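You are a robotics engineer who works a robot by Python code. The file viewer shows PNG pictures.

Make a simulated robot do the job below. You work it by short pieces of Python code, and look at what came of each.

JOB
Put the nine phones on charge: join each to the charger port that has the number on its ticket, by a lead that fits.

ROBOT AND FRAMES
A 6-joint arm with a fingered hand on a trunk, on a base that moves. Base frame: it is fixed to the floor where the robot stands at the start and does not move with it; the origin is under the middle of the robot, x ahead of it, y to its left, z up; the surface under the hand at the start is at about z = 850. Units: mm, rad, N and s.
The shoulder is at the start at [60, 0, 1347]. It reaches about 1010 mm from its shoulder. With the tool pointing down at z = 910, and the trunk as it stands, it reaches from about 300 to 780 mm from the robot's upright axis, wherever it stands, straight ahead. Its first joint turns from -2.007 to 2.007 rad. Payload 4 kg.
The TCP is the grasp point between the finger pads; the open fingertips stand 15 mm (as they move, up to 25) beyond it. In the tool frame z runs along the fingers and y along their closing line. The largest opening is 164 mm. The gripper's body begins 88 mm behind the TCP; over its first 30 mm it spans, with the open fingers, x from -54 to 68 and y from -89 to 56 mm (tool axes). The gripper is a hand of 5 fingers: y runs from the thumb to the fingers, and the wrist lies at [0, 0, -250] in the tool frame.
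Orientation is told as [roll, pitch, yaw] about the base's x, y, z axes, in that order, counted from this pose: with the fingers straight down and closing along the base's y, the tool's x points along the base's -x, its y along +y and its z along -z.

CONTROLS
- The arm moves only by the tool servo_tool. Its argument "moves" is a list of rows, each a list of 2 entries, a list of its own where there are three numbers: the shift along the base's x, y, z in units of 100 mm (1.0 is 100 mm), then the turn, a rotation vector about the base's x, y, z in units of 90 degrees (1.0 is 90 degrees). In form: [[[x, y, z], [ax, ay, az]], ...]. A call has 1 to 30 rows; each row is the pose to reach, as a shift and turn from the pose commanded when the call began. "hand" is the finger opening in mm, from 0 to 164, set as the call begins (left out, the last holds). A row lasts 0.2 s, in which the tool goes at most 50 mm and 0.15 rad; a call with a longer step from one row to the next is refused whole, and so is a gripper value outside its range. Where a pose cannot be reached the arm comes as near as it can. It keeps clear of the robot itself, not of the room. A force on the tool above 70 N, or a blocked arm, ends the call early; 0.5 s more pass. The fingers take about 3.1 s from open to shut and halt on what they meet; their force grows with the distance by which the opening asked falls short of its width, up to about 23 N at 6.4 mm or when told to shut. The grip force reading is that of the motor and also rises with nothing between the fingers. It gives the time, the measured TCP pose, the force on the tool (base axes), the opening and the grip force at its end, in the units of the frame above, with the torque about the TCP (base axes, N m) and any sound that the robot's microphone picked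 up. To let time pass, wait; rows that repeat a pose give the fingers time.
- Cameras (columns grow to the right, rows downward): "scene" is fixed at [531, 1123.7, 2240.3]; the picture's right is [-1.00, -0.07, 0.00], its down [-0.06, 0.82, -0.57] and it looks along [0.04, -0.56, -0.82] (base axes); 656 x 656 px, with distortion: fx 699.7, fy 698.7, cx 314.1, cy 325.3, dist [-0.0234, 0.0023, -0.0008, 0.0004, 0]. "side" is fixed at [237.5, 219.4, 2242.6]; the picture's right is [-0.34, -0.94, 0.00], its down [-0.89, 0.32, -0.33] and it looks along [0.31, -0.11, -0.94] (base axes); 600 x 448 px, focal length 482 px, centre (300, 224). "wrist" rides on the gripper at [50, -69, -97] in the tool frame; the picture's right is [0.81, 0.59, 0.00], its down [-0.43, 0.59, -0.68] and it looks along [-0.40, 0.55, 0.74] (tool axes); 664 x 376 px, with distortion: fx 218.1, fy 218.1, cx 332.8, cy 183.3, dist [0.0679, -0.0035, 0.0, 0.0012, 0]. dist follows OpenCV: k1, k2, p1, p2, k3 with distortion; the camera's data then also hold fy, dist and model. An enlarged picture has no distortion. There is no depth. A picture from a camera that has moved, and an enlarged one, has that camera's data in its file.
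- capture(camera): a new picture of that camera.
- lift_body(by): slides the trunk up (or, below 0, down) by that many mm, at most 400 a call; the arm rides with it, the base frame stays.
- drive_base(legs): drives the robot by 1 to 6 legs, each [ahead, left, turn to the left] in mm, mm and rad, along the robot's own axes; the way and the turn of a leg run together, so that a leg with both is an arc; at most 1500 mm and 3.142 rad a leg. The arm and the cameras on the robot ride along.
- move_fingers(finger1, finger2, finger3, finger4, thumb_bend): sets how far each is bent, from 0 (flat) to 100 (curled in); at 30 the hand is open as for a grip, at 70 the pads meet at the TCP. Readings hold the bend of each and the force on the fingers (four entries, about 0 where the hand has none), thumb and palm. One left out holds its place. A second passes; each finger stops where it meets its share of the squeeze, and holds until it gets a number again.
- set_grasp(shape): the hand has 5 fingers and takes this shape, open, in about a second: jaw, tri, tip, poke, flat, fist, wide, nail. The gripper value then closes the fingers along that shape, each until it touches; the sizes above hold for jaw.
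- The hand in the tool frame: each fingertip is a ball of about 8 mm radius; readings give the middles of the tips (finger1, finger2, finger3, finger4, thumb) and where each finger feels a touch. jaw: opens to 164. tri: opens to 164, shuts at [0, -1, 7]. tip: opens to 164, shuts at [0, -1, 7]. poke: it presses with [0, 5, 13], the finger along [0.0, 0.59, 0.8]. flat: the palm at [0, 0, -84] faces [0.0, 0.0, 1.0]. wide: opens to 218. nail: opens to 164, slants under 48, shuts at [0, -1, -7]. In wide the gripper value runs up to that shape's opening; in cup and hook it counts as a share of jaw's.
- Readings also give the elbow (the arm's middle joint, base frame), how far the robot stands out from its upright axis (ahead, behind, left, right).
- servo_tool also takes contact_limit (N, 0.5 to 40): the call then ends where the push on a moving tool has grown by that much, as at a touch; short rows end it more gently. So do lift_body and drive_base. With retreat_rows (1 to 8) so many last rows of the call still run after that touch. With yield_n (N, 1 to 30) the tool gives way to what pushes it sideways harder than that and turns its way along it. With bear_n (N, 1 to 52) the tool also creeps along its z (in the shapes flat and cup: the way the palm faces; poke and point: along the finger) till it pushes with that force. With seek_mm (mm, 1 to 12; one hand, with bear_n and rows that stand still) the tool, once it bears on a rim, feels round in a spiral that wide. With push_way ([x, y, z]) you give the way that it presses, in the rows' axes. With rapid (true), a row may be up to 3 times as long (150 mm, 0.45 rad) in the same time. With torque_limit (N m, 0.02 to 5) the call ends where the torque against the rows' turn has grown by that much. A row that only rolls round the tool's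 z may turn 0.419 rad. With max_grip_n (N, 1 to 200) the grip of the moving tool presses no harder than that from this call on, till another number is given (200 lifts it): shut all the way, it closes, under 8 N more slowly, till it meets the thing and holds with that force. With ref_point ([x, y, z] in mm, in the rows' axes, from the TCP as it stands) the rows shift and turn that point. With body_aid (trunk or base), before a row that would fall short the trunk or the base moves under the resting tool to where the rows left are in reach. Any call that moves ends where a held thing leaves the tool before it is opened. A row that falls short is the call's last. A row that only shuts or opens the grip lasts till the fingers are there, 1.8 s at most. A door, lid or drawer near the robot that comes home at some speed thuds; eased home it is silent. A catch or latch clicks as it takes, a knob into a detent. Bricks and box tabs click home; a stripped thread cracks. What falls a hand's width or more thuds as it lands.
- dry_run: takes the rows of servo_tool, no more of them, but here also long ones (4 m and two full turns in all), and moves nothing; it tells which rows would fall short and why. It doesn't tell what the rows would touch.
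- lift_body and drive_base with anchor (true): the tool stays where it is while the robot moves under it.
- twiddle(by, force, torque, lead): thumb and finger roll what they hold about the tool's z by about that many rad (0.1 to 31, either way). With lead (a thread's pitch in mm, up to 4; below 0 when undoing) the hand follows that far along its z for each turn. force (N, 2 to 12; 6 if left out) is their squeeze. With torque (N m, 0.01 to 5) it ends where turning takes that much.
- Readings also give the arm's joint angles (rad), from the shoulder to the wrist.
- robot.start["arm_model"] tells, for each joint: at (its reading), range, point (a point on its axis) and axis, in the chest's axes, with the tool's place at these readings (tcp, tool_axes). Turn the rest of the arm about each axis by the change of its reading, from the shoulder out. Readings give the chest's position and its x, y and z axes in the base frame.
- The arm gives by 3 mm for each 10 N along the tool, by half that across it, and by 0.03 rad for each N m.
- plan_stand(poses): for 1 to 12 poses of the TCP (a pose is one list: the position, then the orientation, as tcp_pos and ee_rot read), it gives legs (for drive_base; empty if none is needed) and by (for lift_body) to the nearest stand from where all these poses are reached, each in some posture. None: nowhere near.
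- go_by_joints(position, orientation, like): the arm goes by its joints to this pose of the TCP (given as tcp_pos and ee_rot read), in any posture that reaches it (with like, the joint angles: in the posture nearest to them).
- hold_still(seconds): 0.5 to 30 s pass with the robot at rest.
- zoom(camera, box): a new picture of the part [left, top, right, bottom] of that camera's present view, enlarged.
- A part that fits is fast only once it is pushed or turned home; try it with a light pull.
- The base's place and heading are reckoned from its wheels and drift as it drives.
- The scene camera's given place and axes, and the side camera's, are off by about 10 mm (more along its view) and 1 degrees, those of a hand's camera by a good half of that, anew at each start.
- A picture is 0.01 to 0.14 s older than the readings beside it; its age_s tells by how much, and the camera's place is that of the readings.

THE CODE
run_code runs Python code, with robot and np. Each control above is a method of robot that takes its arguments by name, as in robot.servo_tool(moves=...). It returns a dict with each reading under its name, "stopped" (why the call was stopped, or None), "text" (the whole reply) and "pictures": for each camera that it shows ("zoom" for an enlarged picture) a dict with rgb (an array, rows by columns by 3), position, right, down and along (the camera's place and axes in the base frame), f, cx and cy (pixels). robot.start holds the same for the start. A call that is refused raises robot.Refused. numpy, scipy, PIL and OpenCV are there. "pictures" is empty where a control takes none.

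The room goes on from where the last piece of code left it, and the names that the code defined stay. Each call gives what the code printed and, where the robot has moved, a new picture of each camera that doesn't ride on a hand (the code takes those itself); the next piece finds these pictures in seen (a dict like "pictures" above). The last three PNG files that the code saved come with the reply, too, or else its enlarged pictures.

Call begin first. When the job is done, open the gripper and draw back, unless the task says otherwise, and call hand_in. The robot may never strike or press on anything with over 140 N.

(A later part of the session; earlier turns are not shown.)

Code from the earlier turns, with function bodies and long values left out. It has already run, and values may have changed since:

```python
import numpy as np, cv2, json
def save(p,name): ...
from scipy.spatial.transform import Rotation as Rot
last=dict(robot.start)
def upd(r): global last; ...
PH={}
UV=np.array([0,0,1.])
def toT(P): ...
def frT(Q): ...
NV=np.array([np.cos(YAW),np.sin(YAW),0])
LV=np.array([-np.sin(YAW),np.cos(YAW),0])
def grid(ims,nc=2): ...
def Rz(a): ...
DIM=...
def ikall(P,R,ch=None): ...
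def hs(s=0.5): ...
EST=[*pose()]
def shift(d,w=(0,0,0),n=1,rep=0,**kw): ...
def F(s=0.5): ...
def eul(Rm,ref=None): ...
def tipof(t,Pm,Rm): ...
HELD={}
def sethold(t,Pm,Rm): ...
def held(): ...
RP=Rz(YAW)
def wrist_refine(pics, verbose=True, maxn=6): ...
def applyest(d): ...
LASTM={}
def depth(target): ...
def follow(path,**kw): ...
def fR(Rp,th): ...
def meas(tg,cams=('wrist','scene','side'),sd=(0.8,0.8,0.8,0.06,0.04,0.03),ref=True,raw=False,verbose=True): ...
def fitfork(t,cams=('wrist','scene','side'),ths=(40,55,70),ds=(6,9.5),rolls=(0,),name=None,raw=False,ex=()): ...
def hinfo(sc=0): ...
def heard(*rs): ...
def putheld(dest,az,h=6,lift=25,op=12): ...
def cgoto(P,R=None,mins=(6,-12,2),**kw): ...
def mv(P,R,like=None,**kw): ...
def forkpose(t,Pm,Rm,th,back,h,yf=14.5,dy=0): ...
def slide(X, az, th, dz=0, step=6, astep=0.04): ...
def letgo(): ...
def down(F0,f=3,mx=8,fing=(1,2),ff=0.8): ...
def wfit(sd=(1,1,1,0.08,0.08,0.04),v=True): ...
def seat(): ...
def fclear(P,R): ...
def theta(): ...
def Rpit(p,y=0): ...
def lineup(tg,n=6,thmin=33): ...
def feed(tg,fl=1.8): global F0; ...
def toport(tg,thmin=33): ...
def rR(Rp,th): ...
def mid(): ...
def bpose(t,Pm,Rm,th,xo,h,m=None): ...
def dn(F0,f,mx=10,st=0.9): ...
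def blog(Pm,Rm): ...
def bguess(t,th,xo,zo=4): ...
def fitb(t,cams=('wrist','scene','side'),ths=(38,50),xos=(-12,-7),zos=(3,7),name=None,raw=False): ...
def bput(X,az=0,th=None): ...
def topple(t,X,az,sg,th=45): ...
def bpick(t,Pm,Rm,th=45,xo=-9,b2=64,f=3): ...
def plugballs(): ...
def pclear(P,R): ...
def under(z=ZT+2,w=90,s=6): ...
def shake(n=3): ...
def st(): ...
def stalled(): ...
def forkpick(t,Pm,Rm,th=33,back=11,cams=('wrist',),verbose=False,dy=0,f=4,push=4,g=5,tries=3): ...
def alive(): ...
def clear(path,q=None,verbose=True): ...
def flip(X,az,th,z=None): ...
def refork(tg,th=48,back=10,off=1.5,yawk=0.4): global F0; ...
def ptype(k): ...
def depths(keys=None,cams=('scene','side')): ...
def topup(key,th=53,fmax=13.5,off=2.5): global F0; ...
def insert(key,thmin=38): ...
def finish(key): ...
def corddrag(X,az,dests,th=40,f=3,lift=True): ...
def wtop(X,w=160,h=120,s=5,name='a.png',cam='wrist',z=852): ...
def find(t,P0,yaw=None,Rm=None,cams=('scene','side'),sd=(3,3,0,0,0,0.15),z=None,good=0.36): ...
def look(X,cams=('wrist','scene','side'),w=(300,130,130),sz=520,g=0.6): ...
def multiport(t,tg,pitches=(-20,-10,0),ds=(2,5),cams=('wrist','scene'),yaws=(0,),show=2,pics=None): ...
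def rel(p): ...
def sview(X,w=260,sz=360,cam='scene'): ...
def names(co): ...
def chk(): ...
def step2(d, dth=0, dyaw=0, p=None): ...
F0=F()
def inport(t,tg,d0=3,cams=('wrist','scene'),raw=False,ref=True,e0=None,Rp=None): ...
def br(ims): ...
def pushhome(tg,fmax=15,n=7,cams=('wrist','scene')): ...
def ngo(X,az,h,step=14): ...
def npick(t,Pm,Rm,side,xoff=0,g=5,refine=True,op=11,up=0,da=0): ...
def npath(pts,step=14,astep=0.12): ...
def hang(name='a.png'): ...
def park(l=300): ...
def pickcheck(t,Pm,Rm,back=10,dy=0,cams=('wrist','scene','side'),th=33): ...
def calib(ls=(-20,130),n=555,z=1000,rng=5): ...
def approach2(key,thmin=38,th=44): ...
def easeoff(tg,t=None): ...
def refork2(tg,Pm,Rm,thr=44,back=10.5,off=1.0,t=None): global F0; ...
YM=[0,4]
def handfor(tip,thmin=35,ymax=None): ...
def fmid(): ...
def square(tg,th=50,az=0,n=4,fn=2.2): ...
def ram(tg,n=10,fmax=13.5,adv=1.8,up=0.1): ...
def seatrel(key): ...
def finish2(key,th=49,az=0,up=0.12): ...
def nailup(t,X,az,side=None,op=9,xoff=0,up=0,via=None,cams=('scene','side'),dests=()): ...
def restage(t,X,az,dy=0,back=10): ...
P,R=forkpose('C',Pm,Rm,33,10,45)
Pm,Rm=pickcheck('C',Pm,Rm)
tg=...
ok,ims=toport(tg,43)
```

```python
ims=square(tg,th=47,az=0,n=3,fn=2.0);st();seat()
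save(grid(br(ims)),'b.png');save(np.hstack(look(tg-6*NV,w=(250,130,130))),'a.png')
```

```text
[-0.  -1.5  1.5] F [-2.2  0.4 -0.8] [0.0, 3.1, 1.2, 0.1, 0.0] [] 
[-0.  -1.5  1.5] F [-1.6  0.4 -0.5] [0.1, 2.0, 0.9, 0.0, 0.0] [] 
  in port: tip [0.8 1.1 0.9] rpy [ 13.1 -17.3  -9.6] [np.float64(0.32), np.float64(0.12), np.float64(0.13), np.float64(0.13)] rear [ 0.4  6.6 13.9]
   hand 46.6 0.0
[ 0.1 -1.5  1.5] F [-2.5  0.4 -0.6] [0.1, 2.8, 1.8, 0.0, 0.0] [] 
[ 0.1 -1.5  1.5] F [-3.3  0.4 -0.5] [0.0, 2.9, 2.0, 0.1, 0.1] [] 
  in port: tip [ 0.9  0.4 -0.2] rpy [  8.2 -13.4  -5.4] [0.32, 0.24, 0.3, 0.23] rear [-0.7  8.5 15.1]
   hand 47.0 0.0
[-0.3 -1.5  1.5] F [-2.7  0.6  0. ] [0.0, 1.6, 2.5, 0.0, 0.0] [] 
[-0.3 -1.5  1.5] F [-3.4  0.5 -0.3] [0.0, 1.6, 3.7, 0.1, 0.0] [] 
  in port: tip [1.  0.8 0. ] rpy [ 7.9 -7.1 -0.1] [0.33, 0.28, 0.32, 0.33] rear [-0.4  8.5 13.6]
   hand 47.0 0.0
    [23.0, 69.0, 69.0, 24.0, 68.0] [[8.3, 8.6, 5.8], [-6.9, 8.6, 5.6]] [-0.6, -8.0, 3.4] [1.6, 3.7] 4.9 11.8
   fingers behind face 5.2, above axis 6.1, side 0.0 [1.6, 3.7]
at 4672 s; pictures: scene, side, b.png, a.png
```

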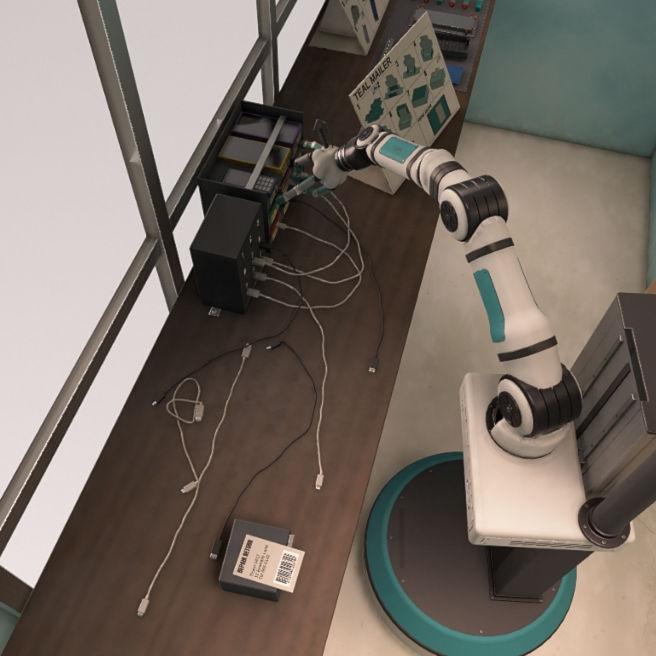

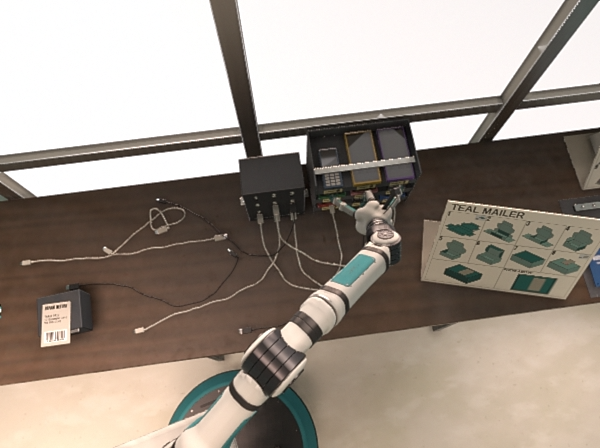

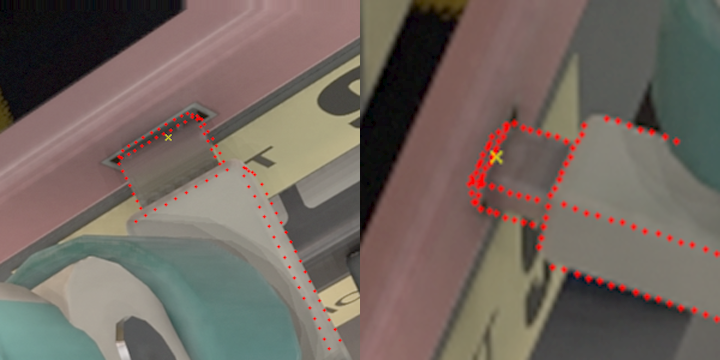

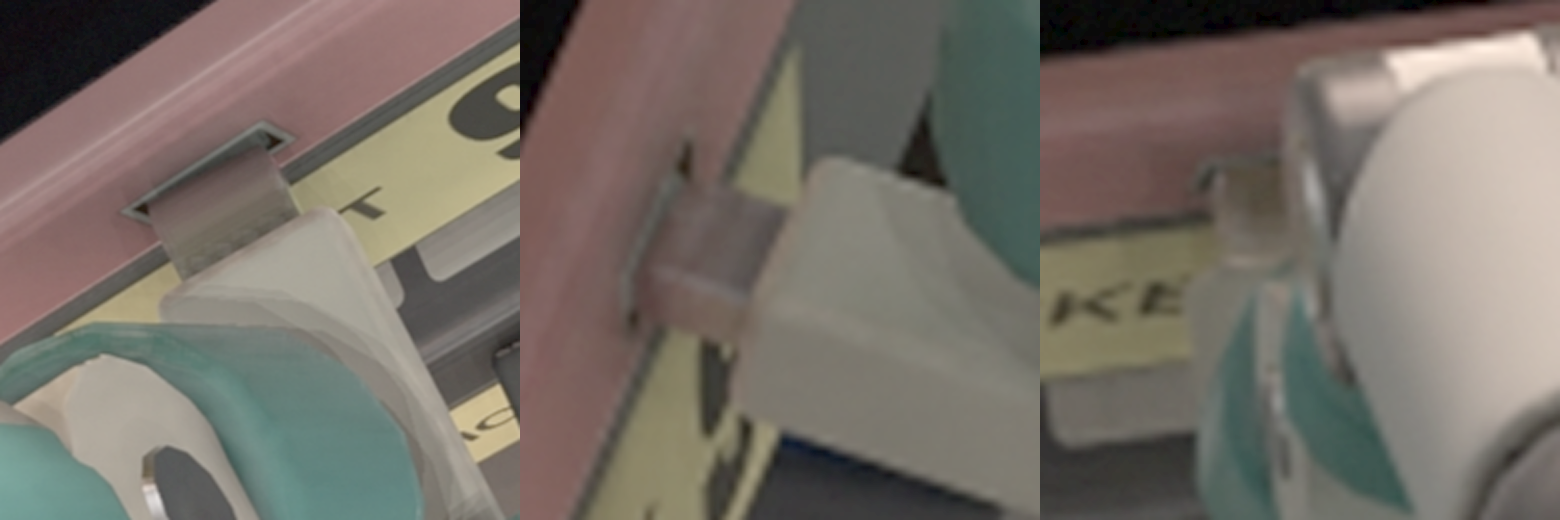

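```python
def step2(d,dth=0,dyaw=0,p=None,droll=0):
    p=np.array(last['fingertips'][2] if p is None else p,float);w=-LV*np.radians(dth)+UV*np.radians(dyaw)+NV*np.radians(droll);c=EST[1]@p
    r=shift(frT(d)+c-Rot.from_rotvec(w).as_matrix()@c,w,rep=1,g=0.0);Fm=toT(F(0.5)-F0);h=heard(r,last);print(np.round(d,1),'F',Fm.round(1),last['finger forces'][:5],h,r['stopped'] or '');return Fm,h,r
def square(tg,th=50,az=0,n=4,fn=2.2,rmax=10):
    t=HELD['t'];Lr=DIM[t]['L']+DIM[t]['l']+6;ims=[]
    for k in range(n):
        e=eul(held()[1]);Fm=toT(F(0.5)-F0);x=toT(EST[1][:,0]);z=toT(EST[1][:,2])
        azn=np.degrees(np.arctan2(x[0],-x[1]));ron=np.degrees(np.arcsin(-x[2]));thn=np.degrees(np.arctan2(z[0],-z[2]))
        dth=np.clip(th-thn,-4,4);dy=np.clip(az-azn,-2.5,2.5);dr=0 if t=='B' or abs(e[0])<3 else np.clip(ron+np.clip(-e[0]*0.8,-4,4),-rmax,rmax)-ron
        if max(abs(e[1]),abs(e[2]))<2.5 and abs(dth)<1.5 and abs(dy)<1 and abs(dr)<1.5: break
        dl=np.clip(np.radians(e[2])*Lr,-3,3);dz=np.clip(-np.radians(e[1])*Lr,-3,3);adv=np.clip((fn+Fm[0])*0.5,-1,1)
        for j in range(2): step2([adv/2,dl/2,dz/2],dth/2,dy/2,p=fmid(),droll=dr/2)
        ims=inport(t,tg,max(1.5,depth(tg)[0]));print('   hand',round(thn+dth,1),round(azn+dy,1),round(ron+dr,1))
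        if LASTM['psc']<0.25 or max(last['finger forces'][1:3])<0.3: break
    return ims
print(toT(EST[1][:,0]).round(2),toT((Rot.from_rotvec(NV*0.1).as_matrix()@EST[1])[:,0]).round(2))
ims=square(tg,th=49,az=0,n=3,fn=2.4);st();seat()
save(grid(br(ims)),'b.png');save(np.hstack(look(tg-6*NV,w=(250,130,130))),'a.png')
```

```text
[ 0.   -1.    0.04] [ 0.   -1.   -0.06]
[-0.2 -0.   1.5] F [-3.   0.7  0.2] [0.1, 1.5, 3.1, 0.1, 0.0] [] 
[-0.2 -0.   1.5] F [-2.1  0.5 -0.1] [0.0, 1.3, 3.0, 0.0, 0.0] [] 
  in port: tip [ 1.5  0.7 -0. ] rpy [10.4 -4.4  3.4] [0.35, 0.34, 0.34, 0.34] rear [-0.3  9.8 15.9]
   hand 49.0 0.0 -6.5
[0.  1.1 1.4] F [-0.5  0.   0.3] [0.1, 0.0, 0.0, 0.0, 0.0] [] 
[0.  1.1 1.4] F [0.  0.6 0.5] [0.1, 0.0, 0.0, 0.0, 0.1] [] 
  in port: tip [ 0.4  0.5 -1.5] rpy [ 8.6 -7.3 -0.3] [np.float64(0.24), np.float64(0.21), np.float64(0.25), 0.23] rear [-1.1 15.4 20.1]
   hand 49.0 0.0 -10.0
    [0.0, 68.0, 68.0, 0.0, 69.0] [[7.0, 9.6, 7.0], [-6.3, 8.9, 7.0]] [-0.1, -11.2, 7.3] [0.0, 0.0] 0.1 6.3
   fingers behind face 4.0, above axis 13.6, side -3.0 [0.0, 0.0]
at 4678 s; pictures: scene, side, b.png, a.png
```

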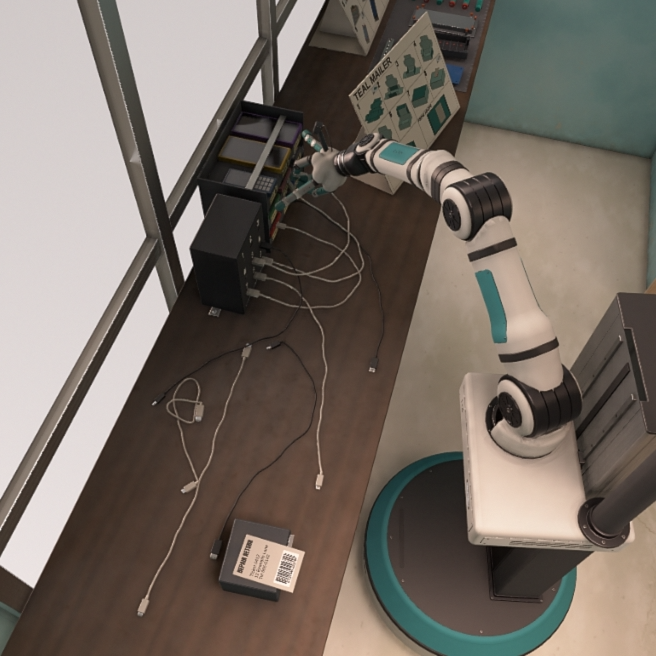

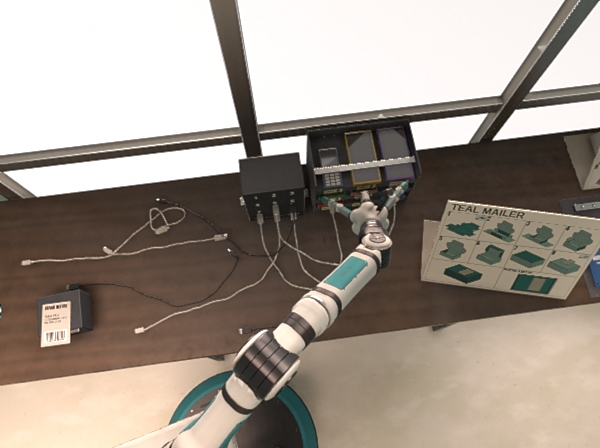

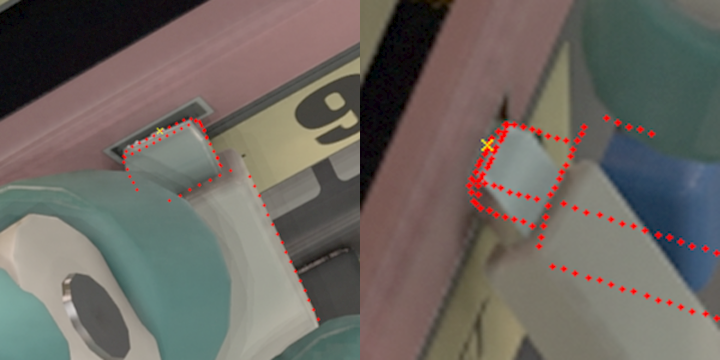

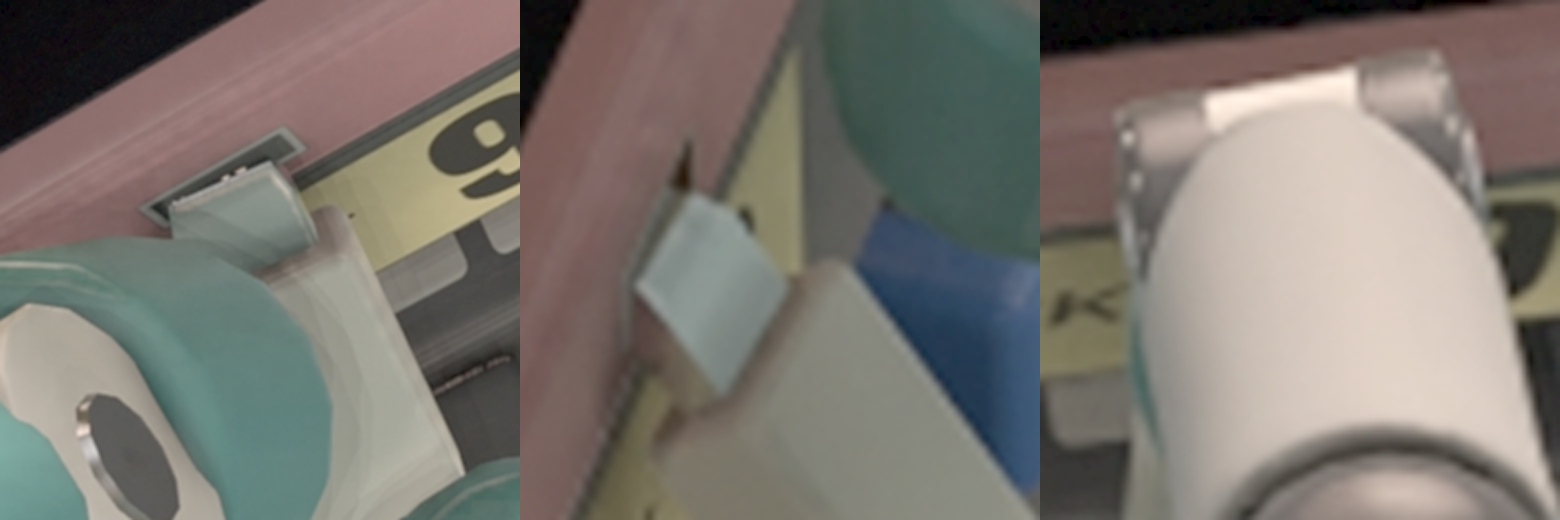

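```python
def leanlook(t,tg,pitches=(-50,-38,-26),yaw=-8,th=60):
    shift(frT([-8,0,3]),n=2,rep=1,g=0);shift([0,0,0],rep=2,hand=40);hs()
    cgoto(tg+frT([-52,4,10]),fR(RP,th),step=5,astep=0.04,mins=(6,-12,-12));hs();applyest(wrist_refine(None,True))
    res,ims=multiport(t,tg,pitches=pitches,ds=(1.0,),yaws=(yaw,),cams=('wrist','scene'),show=1);HELD['t']=t;sethold(t,res[0][1],res[0][2])
    save(grid(br(ims)),'a.png');save(np.hstack(look(tg-28*NV-18*UV,w=(376,500,500))),'b.png');return res[0][1],res[0][2]
Pm,Rm=leanlook('C',tg)
```

```text
ports [('p', 8), ('c', 3), ('c', 2), ('c', 1)] corr [-1.19  1.18 -1.54] [-1.8  0.6 -1.1] res [-0.  -0.   0.2  0.2 -0.   0.  -0.  -0.1]
-50 1.0 tip [0.6 0.5 1.1] [  6.6 -51.7 -10. ] 0.39
-38 1.0 tip [-0.3  0.1  2.2] [ 12.5 -47.5  -7.2] 0.28
-26 1.0 tip [0.9 0.1 2.6] [ 10.8 -40.7  -3.9] 0.22
at 4683 s; pictures: scene, side, a.png, b.png
```

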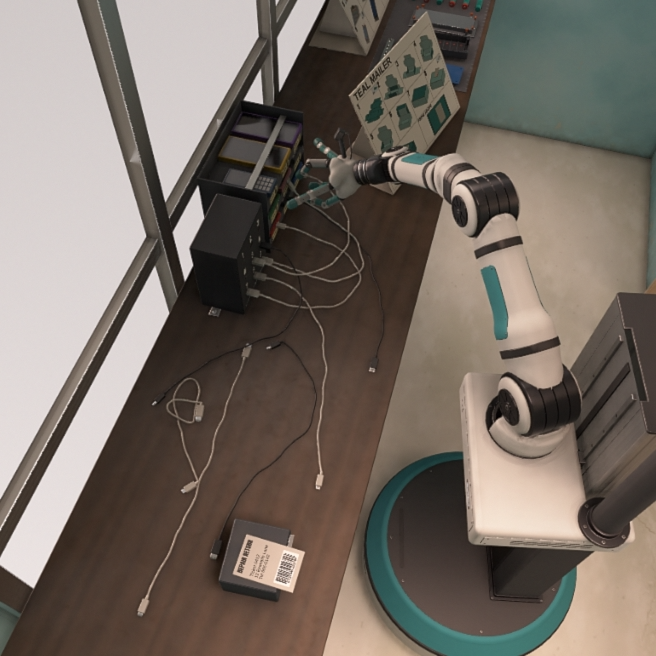

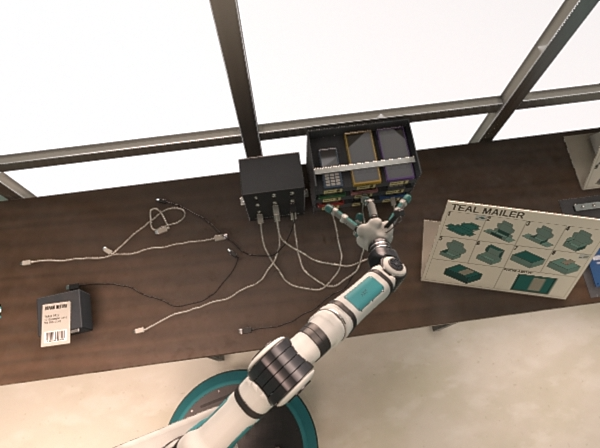

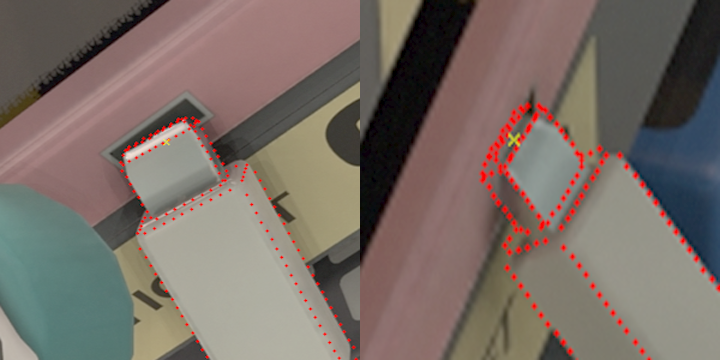

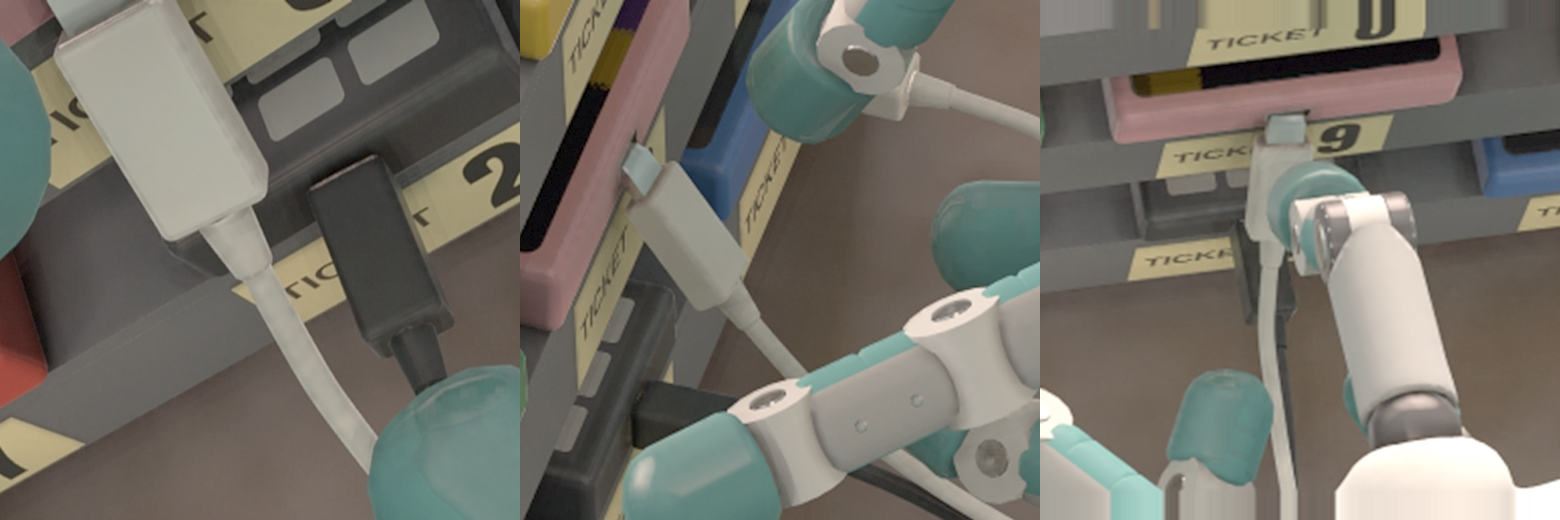

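```python
shift([0,0,0],rep=1,hand=30,max_grip_n=5);hs()
for th_ in(66,72,78,84):
  for az in(0,-3):
    R=fR(RP@Rz(np.radians(az)),th_);C=Pm-Rm[:,0]*(12+9.5)-Rm[:,2]*1.0;P=C-R@np.array([0,8.5,5]);print(th_,az,np.round(clear([(P,R)],verbose=False)),[q.round(2) for q in ikall(P,R)][:1])
print(toT(C)-toT(tg))
save(grid(br(ims)),'a.png')
```

```text
66 0 [113.  59.  -1.] [array([ 1.16,  1.03,  0.  ,  1.25, -1.5 , -0.82, -2.17])]
66 -3 [115.  59.  -1.] [array([ 1.15,  1.  ,  0.  ,  1.3 , -1.43, -0.78, -2.21])]
72 0 [109.  54.   2.] [array([ 1.18,  1.06,  0.  ,  1.27, -1.37, -0.9 , -2.29])]
72 -3 [112.  54.   2.] [array([ 1.16,  1.03,  0.  ,  1.32, -1.29, -0.86, -2.34])]
78 0 [106.  48.   5.] [array([ 1.18,  1.1 ,  0.  ,  1.26, -1.26, -0.99, -2.39])]
78 -3 [110.  48.   5.] [array([ 1.17,  1.07,  0.  ,  1.32, -1.18, -0.96, -2.44])]
84 0 [104.  43.   9.] [array([ 1.19,  1.15,  0.  ,  1.25, -1.16, -1.09, -2.47])]
84 -3 [108.  43.   9.] [array([ 1.18,  1.12,  0.  ,  1.3 , -1.09, -1.06, -2.52])]
[-23.31   4.87 -31.28]
at 4685 s; pictures: scene, side, a.png
```

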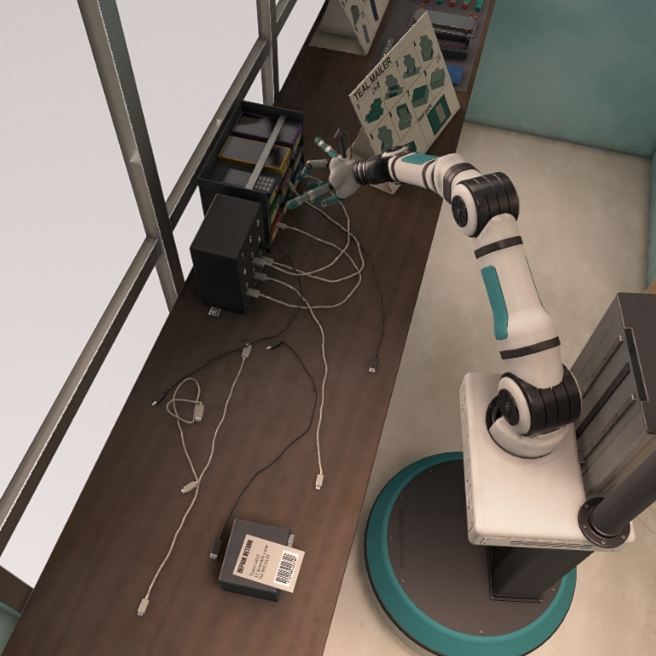

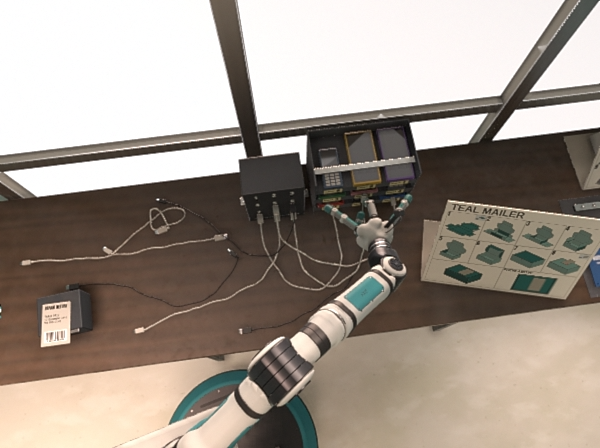

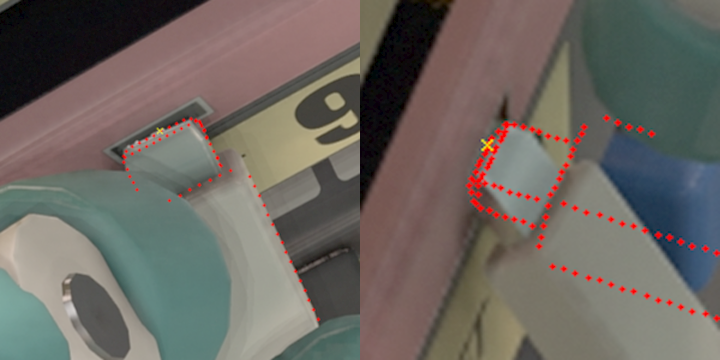

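```python
def leangrab(t,tg,Pm,Rm,th=None,thr=32,az=-2,back=9.5,off=-1.0,hand=34):
    global F0
    e=eul(Rm);th=th or thr-e[1];R=fR(RP@Rz(np.radians(az)),th);f_=lambda Pm,Rm:Pm-Rm[:,0]*(DIM[t]['L']/2+back)+Rm[:,2]*off-R@np.array([0,8.5,5])
    shift([0,0,0],rep=0,hand=hand,max_grip_n=5)
    cgoto(f_(Pm,Rm)+Rm[:,2]*26,R,step=6,astep=0.04,mins=(6,0,-2));hs();applyest(wrist_refine(None,True))
    res,i0=multiport(t,tg,pitches=(e[1],),ds=(1.0,),yaws=(e[2],),cams=('wrist','scene'),show=1)
    if res[0][0]>0.33: Pm,Rm=res[0][1:]
    cgoto(f_(Pm,Rm),R,step=5,g=0.1,mins=(6,0,-2));hs();sethold(t,Pm,Rm);F0=F();i1=look(tg-24*NV-20*UV,w=(376,420,420),sz=400)
    for w in(22,15,10,6): shift([0,0,0],rep=1,hand=w,g=0,max_grip_n=5);hs();st()
    applyest(wrist_refine(None,False));e=eul(Rm)
    res,ims=multiport(t,tg,pitches=(e[1],e[1]+10),ds=(1.0,),yaws=(e[2],),cams=('wrist','scene'),show=1);sethold(t,res[0][1],res[0][2]);hinfo();seat()
    save(grid(br(i0+ims)),'a.png');save(np.vstack([np.hstack(i1),np.hstack(look(tg-24*NV-20*UV,w=(376,420,420),sz=400))]),'b.png')
leangrab('C',tg,Pm,Rm,th=82)
```

```text
ports [('p', 6), ('c', 3), ('c', 2)] corr [-0.96  2.19 -0.1 ] [-1.2 -0.2 -0.5] res [ 0.   0.  -0.   0.1  0.  -0.1]
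-51.73213630696499 1.0 tip [0.3 1.  1.1] [  6.3 -51.4  -9.5] 0.44
    [0.0, 65.0, 64.0, 0.0, 64.0] [[10.9, 16.1, 7.6], [-11.1, 16.7, 7.8]] [0.5, -19.3, 6.0] [0.0, 0.0] 0.1 22.4
    [0.0, 66.0, 66.0, 0.0, 67.0] [[8.0, 13.5, 7.1], [-10.4, 13.0, 6.9]] [-1.0, -16.2, 7.1] [0.0, 0.0] 0.0 13.4
    [18.0, 68.0, 67.0, 18.0, 67.0] [[7.6, 9.6, 6.0], [-7.8, 10.9, 7.0]] [-0.4, -9.1, 4.8] [1.1, 0.7] 4.2 11.1
    [18.0, 68.0, 67.0, 18.0, 67.0] [[7.6, 9.6, 6.0], [-8.2, 11.6, 6.0]] [-0.4, -9.1, 4.8] [1.1, 0.8] 5.0 11.0
-51.3829630424424 1.0 tip [0.7 0.6 0.9] [  6.6 -52.2 -11.7] 0.44
-41.3829630424424 1.0 tip [0.9 0.6 1.1] [  5.8 -51.8 -11.8] 0.4
held [  1.5 -10.3  16.6] rear [ 0.2  0.1 10.7] theta 29.6 rel rpy [-1.   0.  -5.9] world [  6.6 -52.2 -11.7] 0
   fingers behind face 11.5, above axis -1.1, side 0.6 [1.1, 0.8]
at 4698 s; pictures: scene, side, a.png, b.png
```

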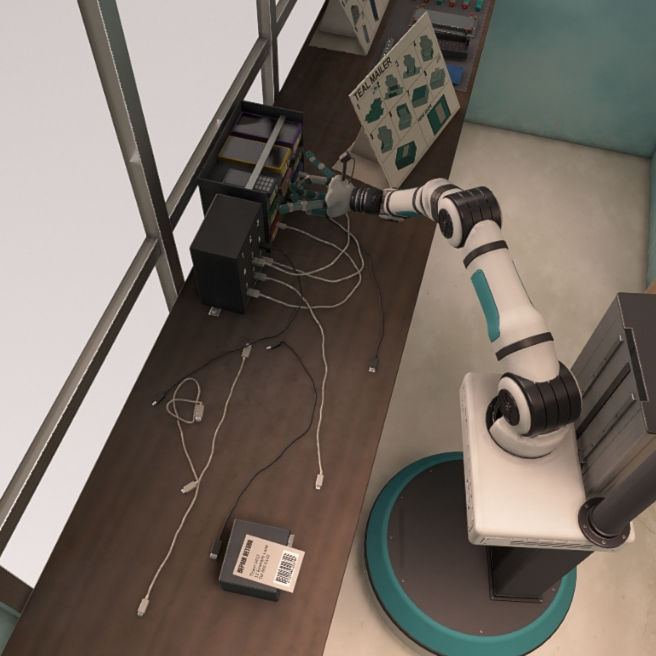

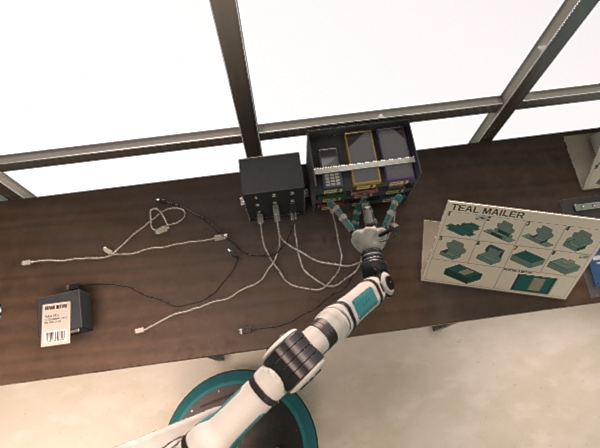

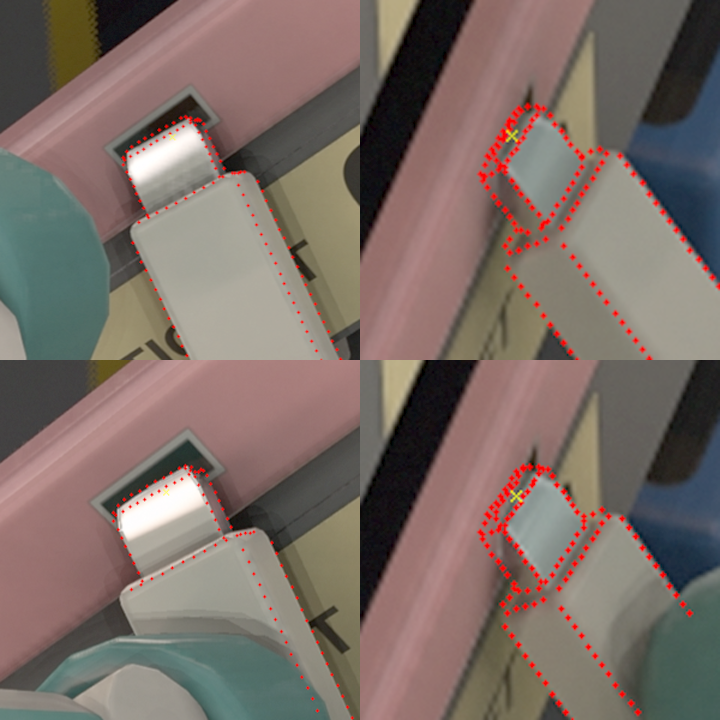

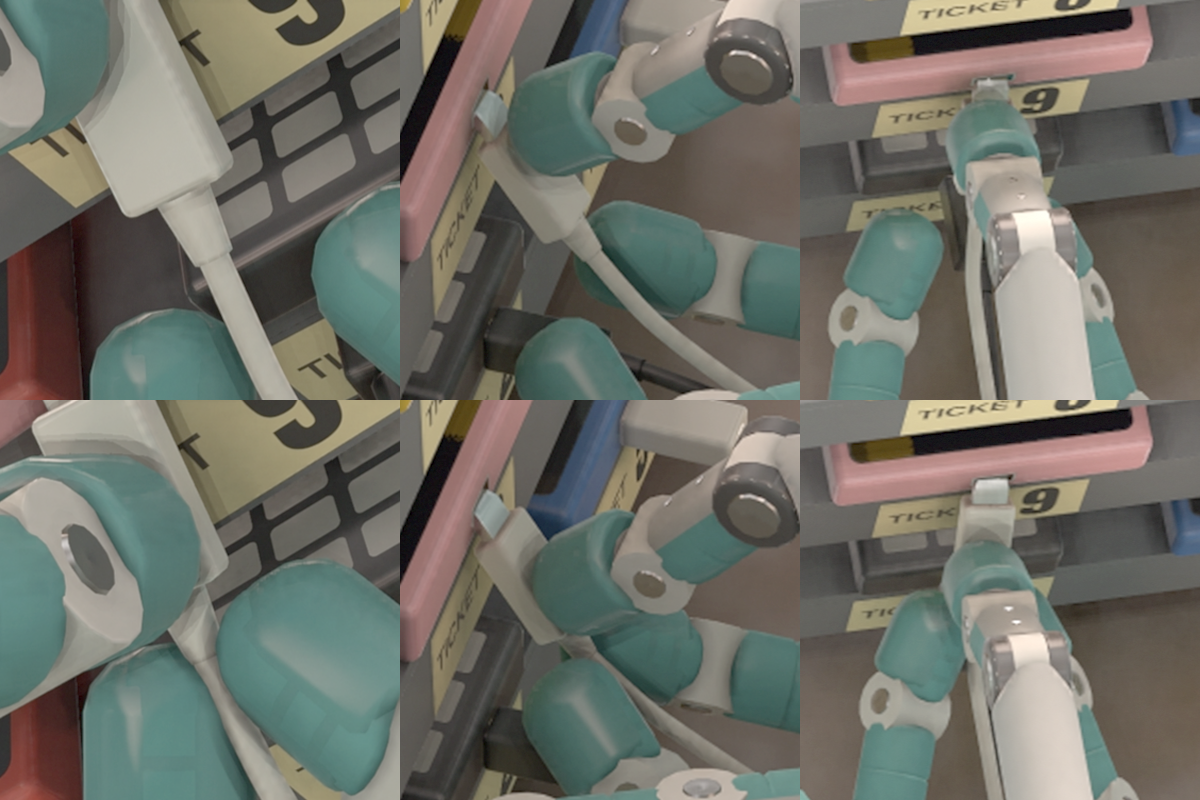

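```python
def unlean(t,tg,th=44):
    shift(frT([-5,0,-1.5]),n=3,rep=1,g=0.1);hs();st()
    tip0=tipof(t,*held());pt=EST[1].T@(tip0-EST[0]);R=fR(RP,th);w_=Rot.from_matrix(R@EST[1].T).as_rotvec();path=[];n=int(np.linalg.norm(w_)/0.035)+2
    for k in range(1,n+1):
        Rk=Rot.from_rotvec(w_*k/n).as_matrix()@EST[1];path.append((tip0+(tg-18*NV-tip0)*k/n-Rk@pt,Rk))
    m=clear(path,verbose=False);print(np.round(m));assert m[0]>6 and m[2]>-1
    follow(path);hs();st();applyest(wrist_refine(None,False))
    ims=fitfork(t,cams=('wrist','scene'),ths=(28,40,52),ds=(9,));seat();return ims
ims=unlean('C',tg);save(grid(br(ims)),'a.png')
ok,ims=toport(tg,45);print(ok);st()
save(grid(br(ims)),'b.png')
```

```text
[14.0, 68.0, 68.0, 16.0, 68.0] [[8.3, 9.0, 6.3], [-7.6, 8.8, 6.8]] [-0.4, -9.1, 4.8] [0.7, 0.6] 3.3 8.8
[104.  53.  14.]
STOP stopped in row 17: the held thing left the tool; the commanded pose is now the measured one
    [0.0, 68.0, 68.0, 0.0, 68.0] [[8.0, 9.2, 7.0], [-6.8, 9.9, 7.4]] [0.1, -11.2, 5.3] [0.7, 0.6] 0.1 7.2
[0.46, 0.44, 0.18]
held [-0.7 -6.9 25.7] rear [-0.6  0.8 16.5] theta 50.1 rel rpy [-1.1  0.   0.4] world [-1.1 -3.2 -0.6] 0.43
   fingers behind face 12.8, above axis -0.8, side 1.1 [0.7, 0.6]
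tip [-15.11  -1.46   1.13] rpy [-0.7 -1.2 -0.3] sc 0.44 held [-0.9 -7.9 24.9]
held [-0.9 -7.9 24.9] rear [-0.9 -0.  15.9] theta 48.8 rel rpy [-1.9  0.   0.2] world [-0.7 -1.2 -0.3] 0
   fingers behind face 12.1, above axis -1.1, side 1.1 [1.4, 1.5]
bad hold
False
    [0.0, 68.0, 68.0, 0.0, 68.0] [[7.0, 8.6, 7.7], [-6.5, 8.8, 7.2]] [0.1, -11.2, 5.3] [1.4, 1.5] 0.2 6.9
at 4706 s; pictures: scene, side, a.png, b.png
```

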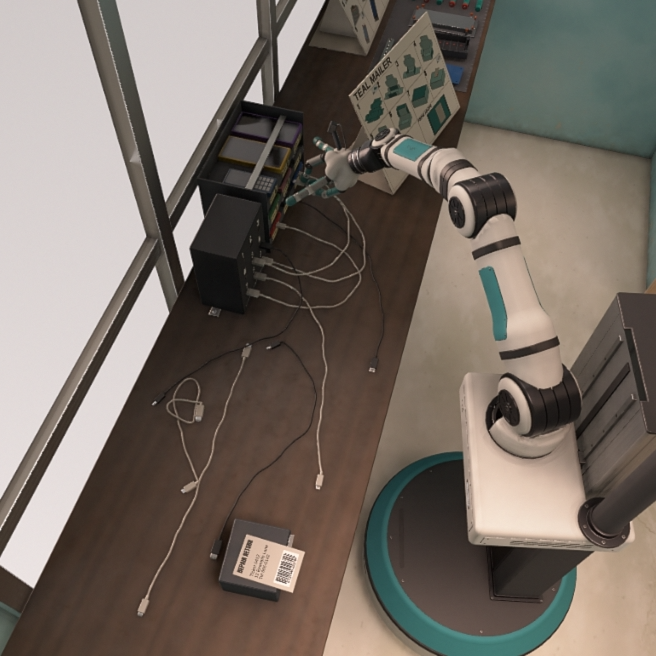

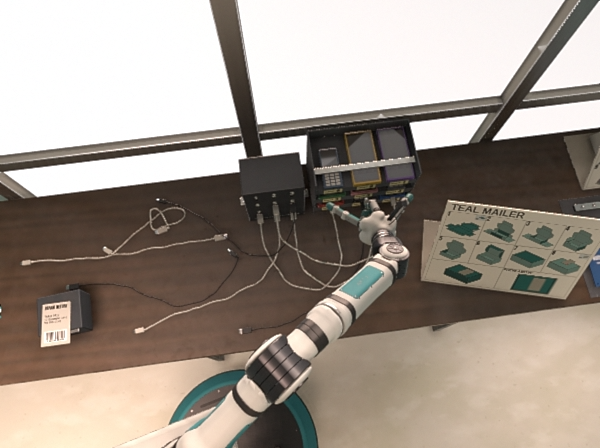

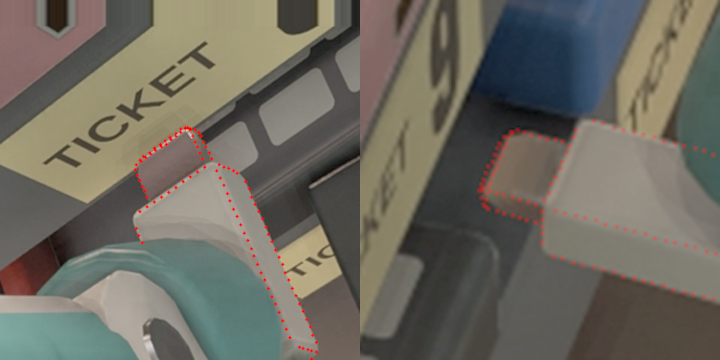

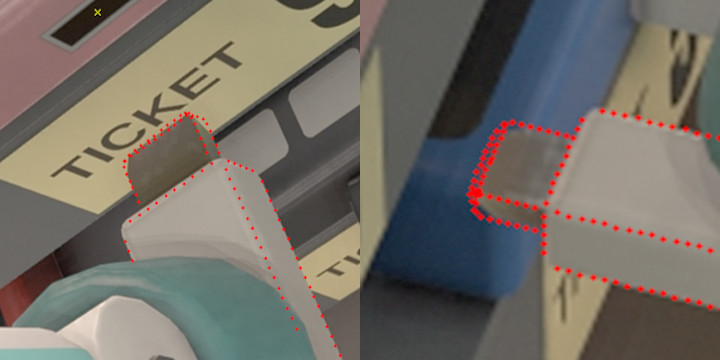

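```python
def alive(): return LASTM['sc']>0.22 and max(last['finger forces'][1:3])>0.15 and (stalled() or min(last['finger forces'][1:3])>0.4)
P,R,_=handfor(tg-4.5*NV,45);cgoto(P,R,step=4,astep=0.03,g=0.1,mins=(6,-12,-1));hs(0.6)
ok,ims=lineup(tg,thmin=45)
if ok: ok,i2=feed(tg);ims+=i2
print(ok);st();seat()
save(grid(br(ims)),'b.png')
```

```text
tip [-5.01  1.85  1.66] rpy [ 0.5 -0.7 -0. ] sc 0.4 held [-0.5 -7.8 24.8]
tip [-3.67  0.21  0.04] rpy [ 0.5 -0.7 -0. ] sc 0.42 held [-0.5 -7.9 24.8]
[3.7 0.  0. ] F [-1.  -0.3  0. ] [0.0, 2.3, 2.3, 0.0, 0.0] [] 
[1.3 0.  0. ] F [-1.2 -0.1 -0.2] [0.1, 2.3, 2.4, 0.0, 0.0] [] 
[1.3 0.  0. ] F [-2.5 -0.2  0. ] [0.0, 2.6, 2.7, 0.1, 0.0] [] 
  in port: tip [0.9 1.3 0. ] rpy [ 1.4 -0.4  3.5] [np.float64(0.34), np.float64(0.33), np.float64(0.33), np.float64(0.31), np.float64(0.33)] rear [-0.9  0.4 15.2]
False
    [0.0, 69.0, 68.0, 0.0, 68.0] [[7.5, 9.3, 6.4], [-6.6, 9.1, 7.1]] [0.1, -11.2, 5.3] [2.6, 2.7] 0.0 7.0
   fingers behind face 12.3, above axis -1.0, side 0.6 [2.6, 2.7]
at 4713 s; pictures: scene, side, b.png
```

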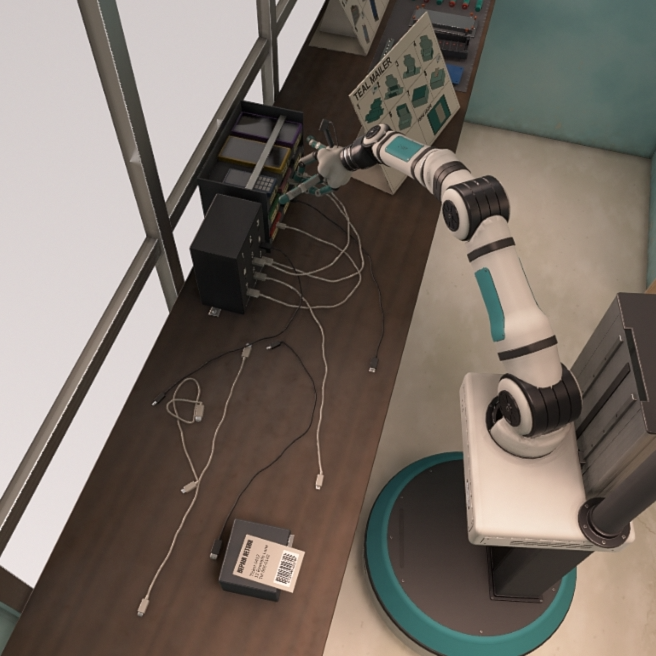

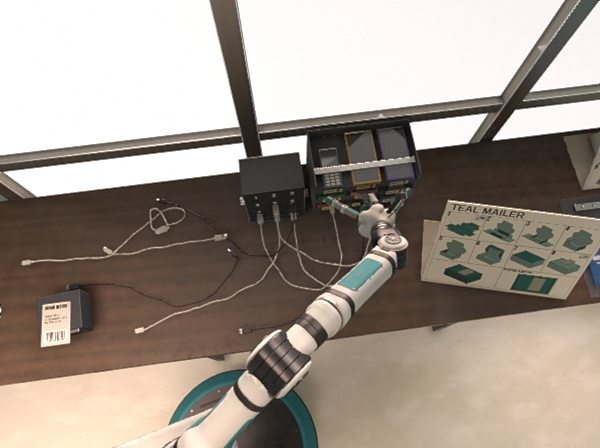

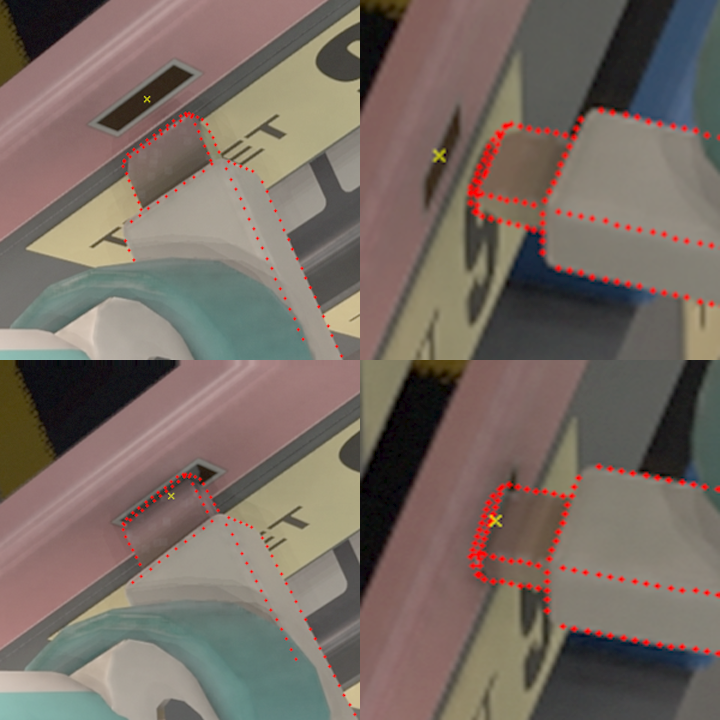

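```python
shift(frT([-4.5,0,0]),n=2,rep=1,g=0);hs()
ok,ims=lineup(tg,thmin=45)
if ok:
    d=depth(tg);shift(frT([0,-d[1]-0.4,-d[2]*0.5]),rep=1,g=0);ok,i2=feed(tg);ims+=i2
print(ok);st();seat()
save(grid(br(ims)),'b.png')
```

```text
tip [-0.98  3.72  2.98] rpy [-0.7 -5.   6.6] sc 0.34 held [ -2.4 -10.2  21.8]
tip [-4.07  1.9   0.12] rpy [ 1.9 -2.8  7.8] sc 0.36 held [-3.4 -9.5 23.4]
bad hold
False
    [0.0, 68.0, 68.0, 0.0, 68.0] [[6.0, 8.9, 6.7], [-5.9, 9.3, 7.4]] [0.1, -11.2, 5.3] [2.1, 0.4] 0.1 6.1
   fingers behind face 12.9, above axis -0.5, side -0.9 [2.1, 0.4]
at 4716 s; pictures: scene, side, b.png
```

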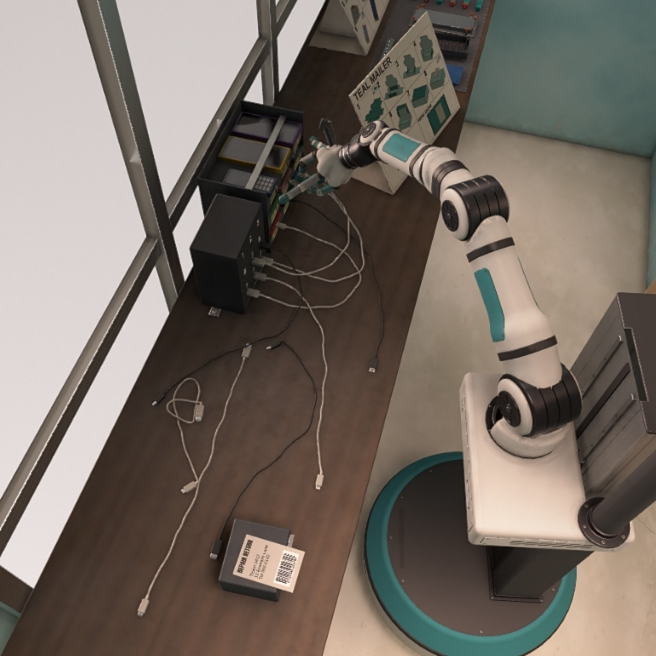

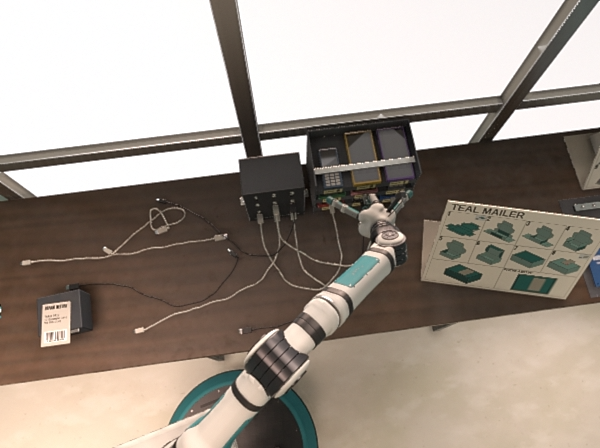

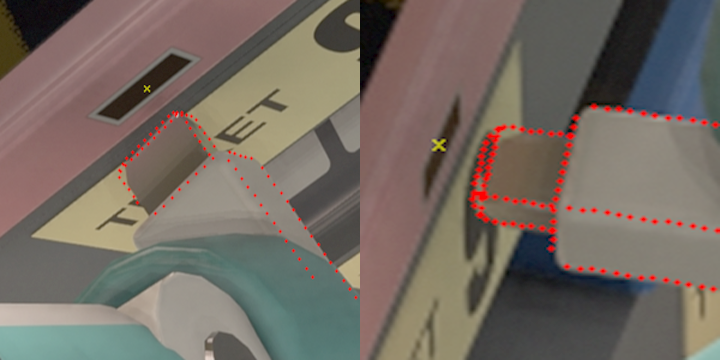

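```python
shift(frT([1,-2.0,-0.1]),rep=1,g=0);ims=meas(tg,cams=('wrist','scene'),sd=(1,1,1,0.07,0.06,0.05),verbose=False);d=depth(tg)
shift(frT([0,-d[1]-0.2,-d[2]]),rep=0,g=0);ok,i2=feed(tg);ims+=i2
print(ok);st();seat()
save(grid(br(ims)),'b.png')
```

```text
tip [-2.83 -0.12 -0.85] rpy [ 0.  -1.   7.9] sc 0.38 held [-3.4 -9.8 23.2]
[2.8 0.  0. ] F [ 0.4 -0.6  0.1] [0.0, 1.7, 0.5, 0.0, 0.0] [] 
[1.3 0.  0. ] F [-0.8 -1.  -0.2] [0.0, 2.0, 0.6, 0.0, 0.0] [] 
[1.3 0.  0. ] F [-2.2 -1.2 -0. ] [0.1, 2.0, 1.1, 0.1, 0.1] [] 
  in port: tip [ 1.1 -0.  -0.4] rpy [0.5 0.5 8.2] [0.33, 0.33, 0.28, 0.28, np.float64(0.24)] rear [-1.4 -0.1 15.3]
True
    [0.0, 68.0, 68.0, 0.0, 68.0] [[6.0, 8.8, 6.7], [-6.7, 9.0, 6.3]] [0.1, -11.2, 5.3] [2.0, 1.1] 0.1 7.1
   fingers behind face 12.6, above axis -0.3, side -1.2 [2.0, 1.1]
at 4722 s; pictures: scene, side, b.png
```

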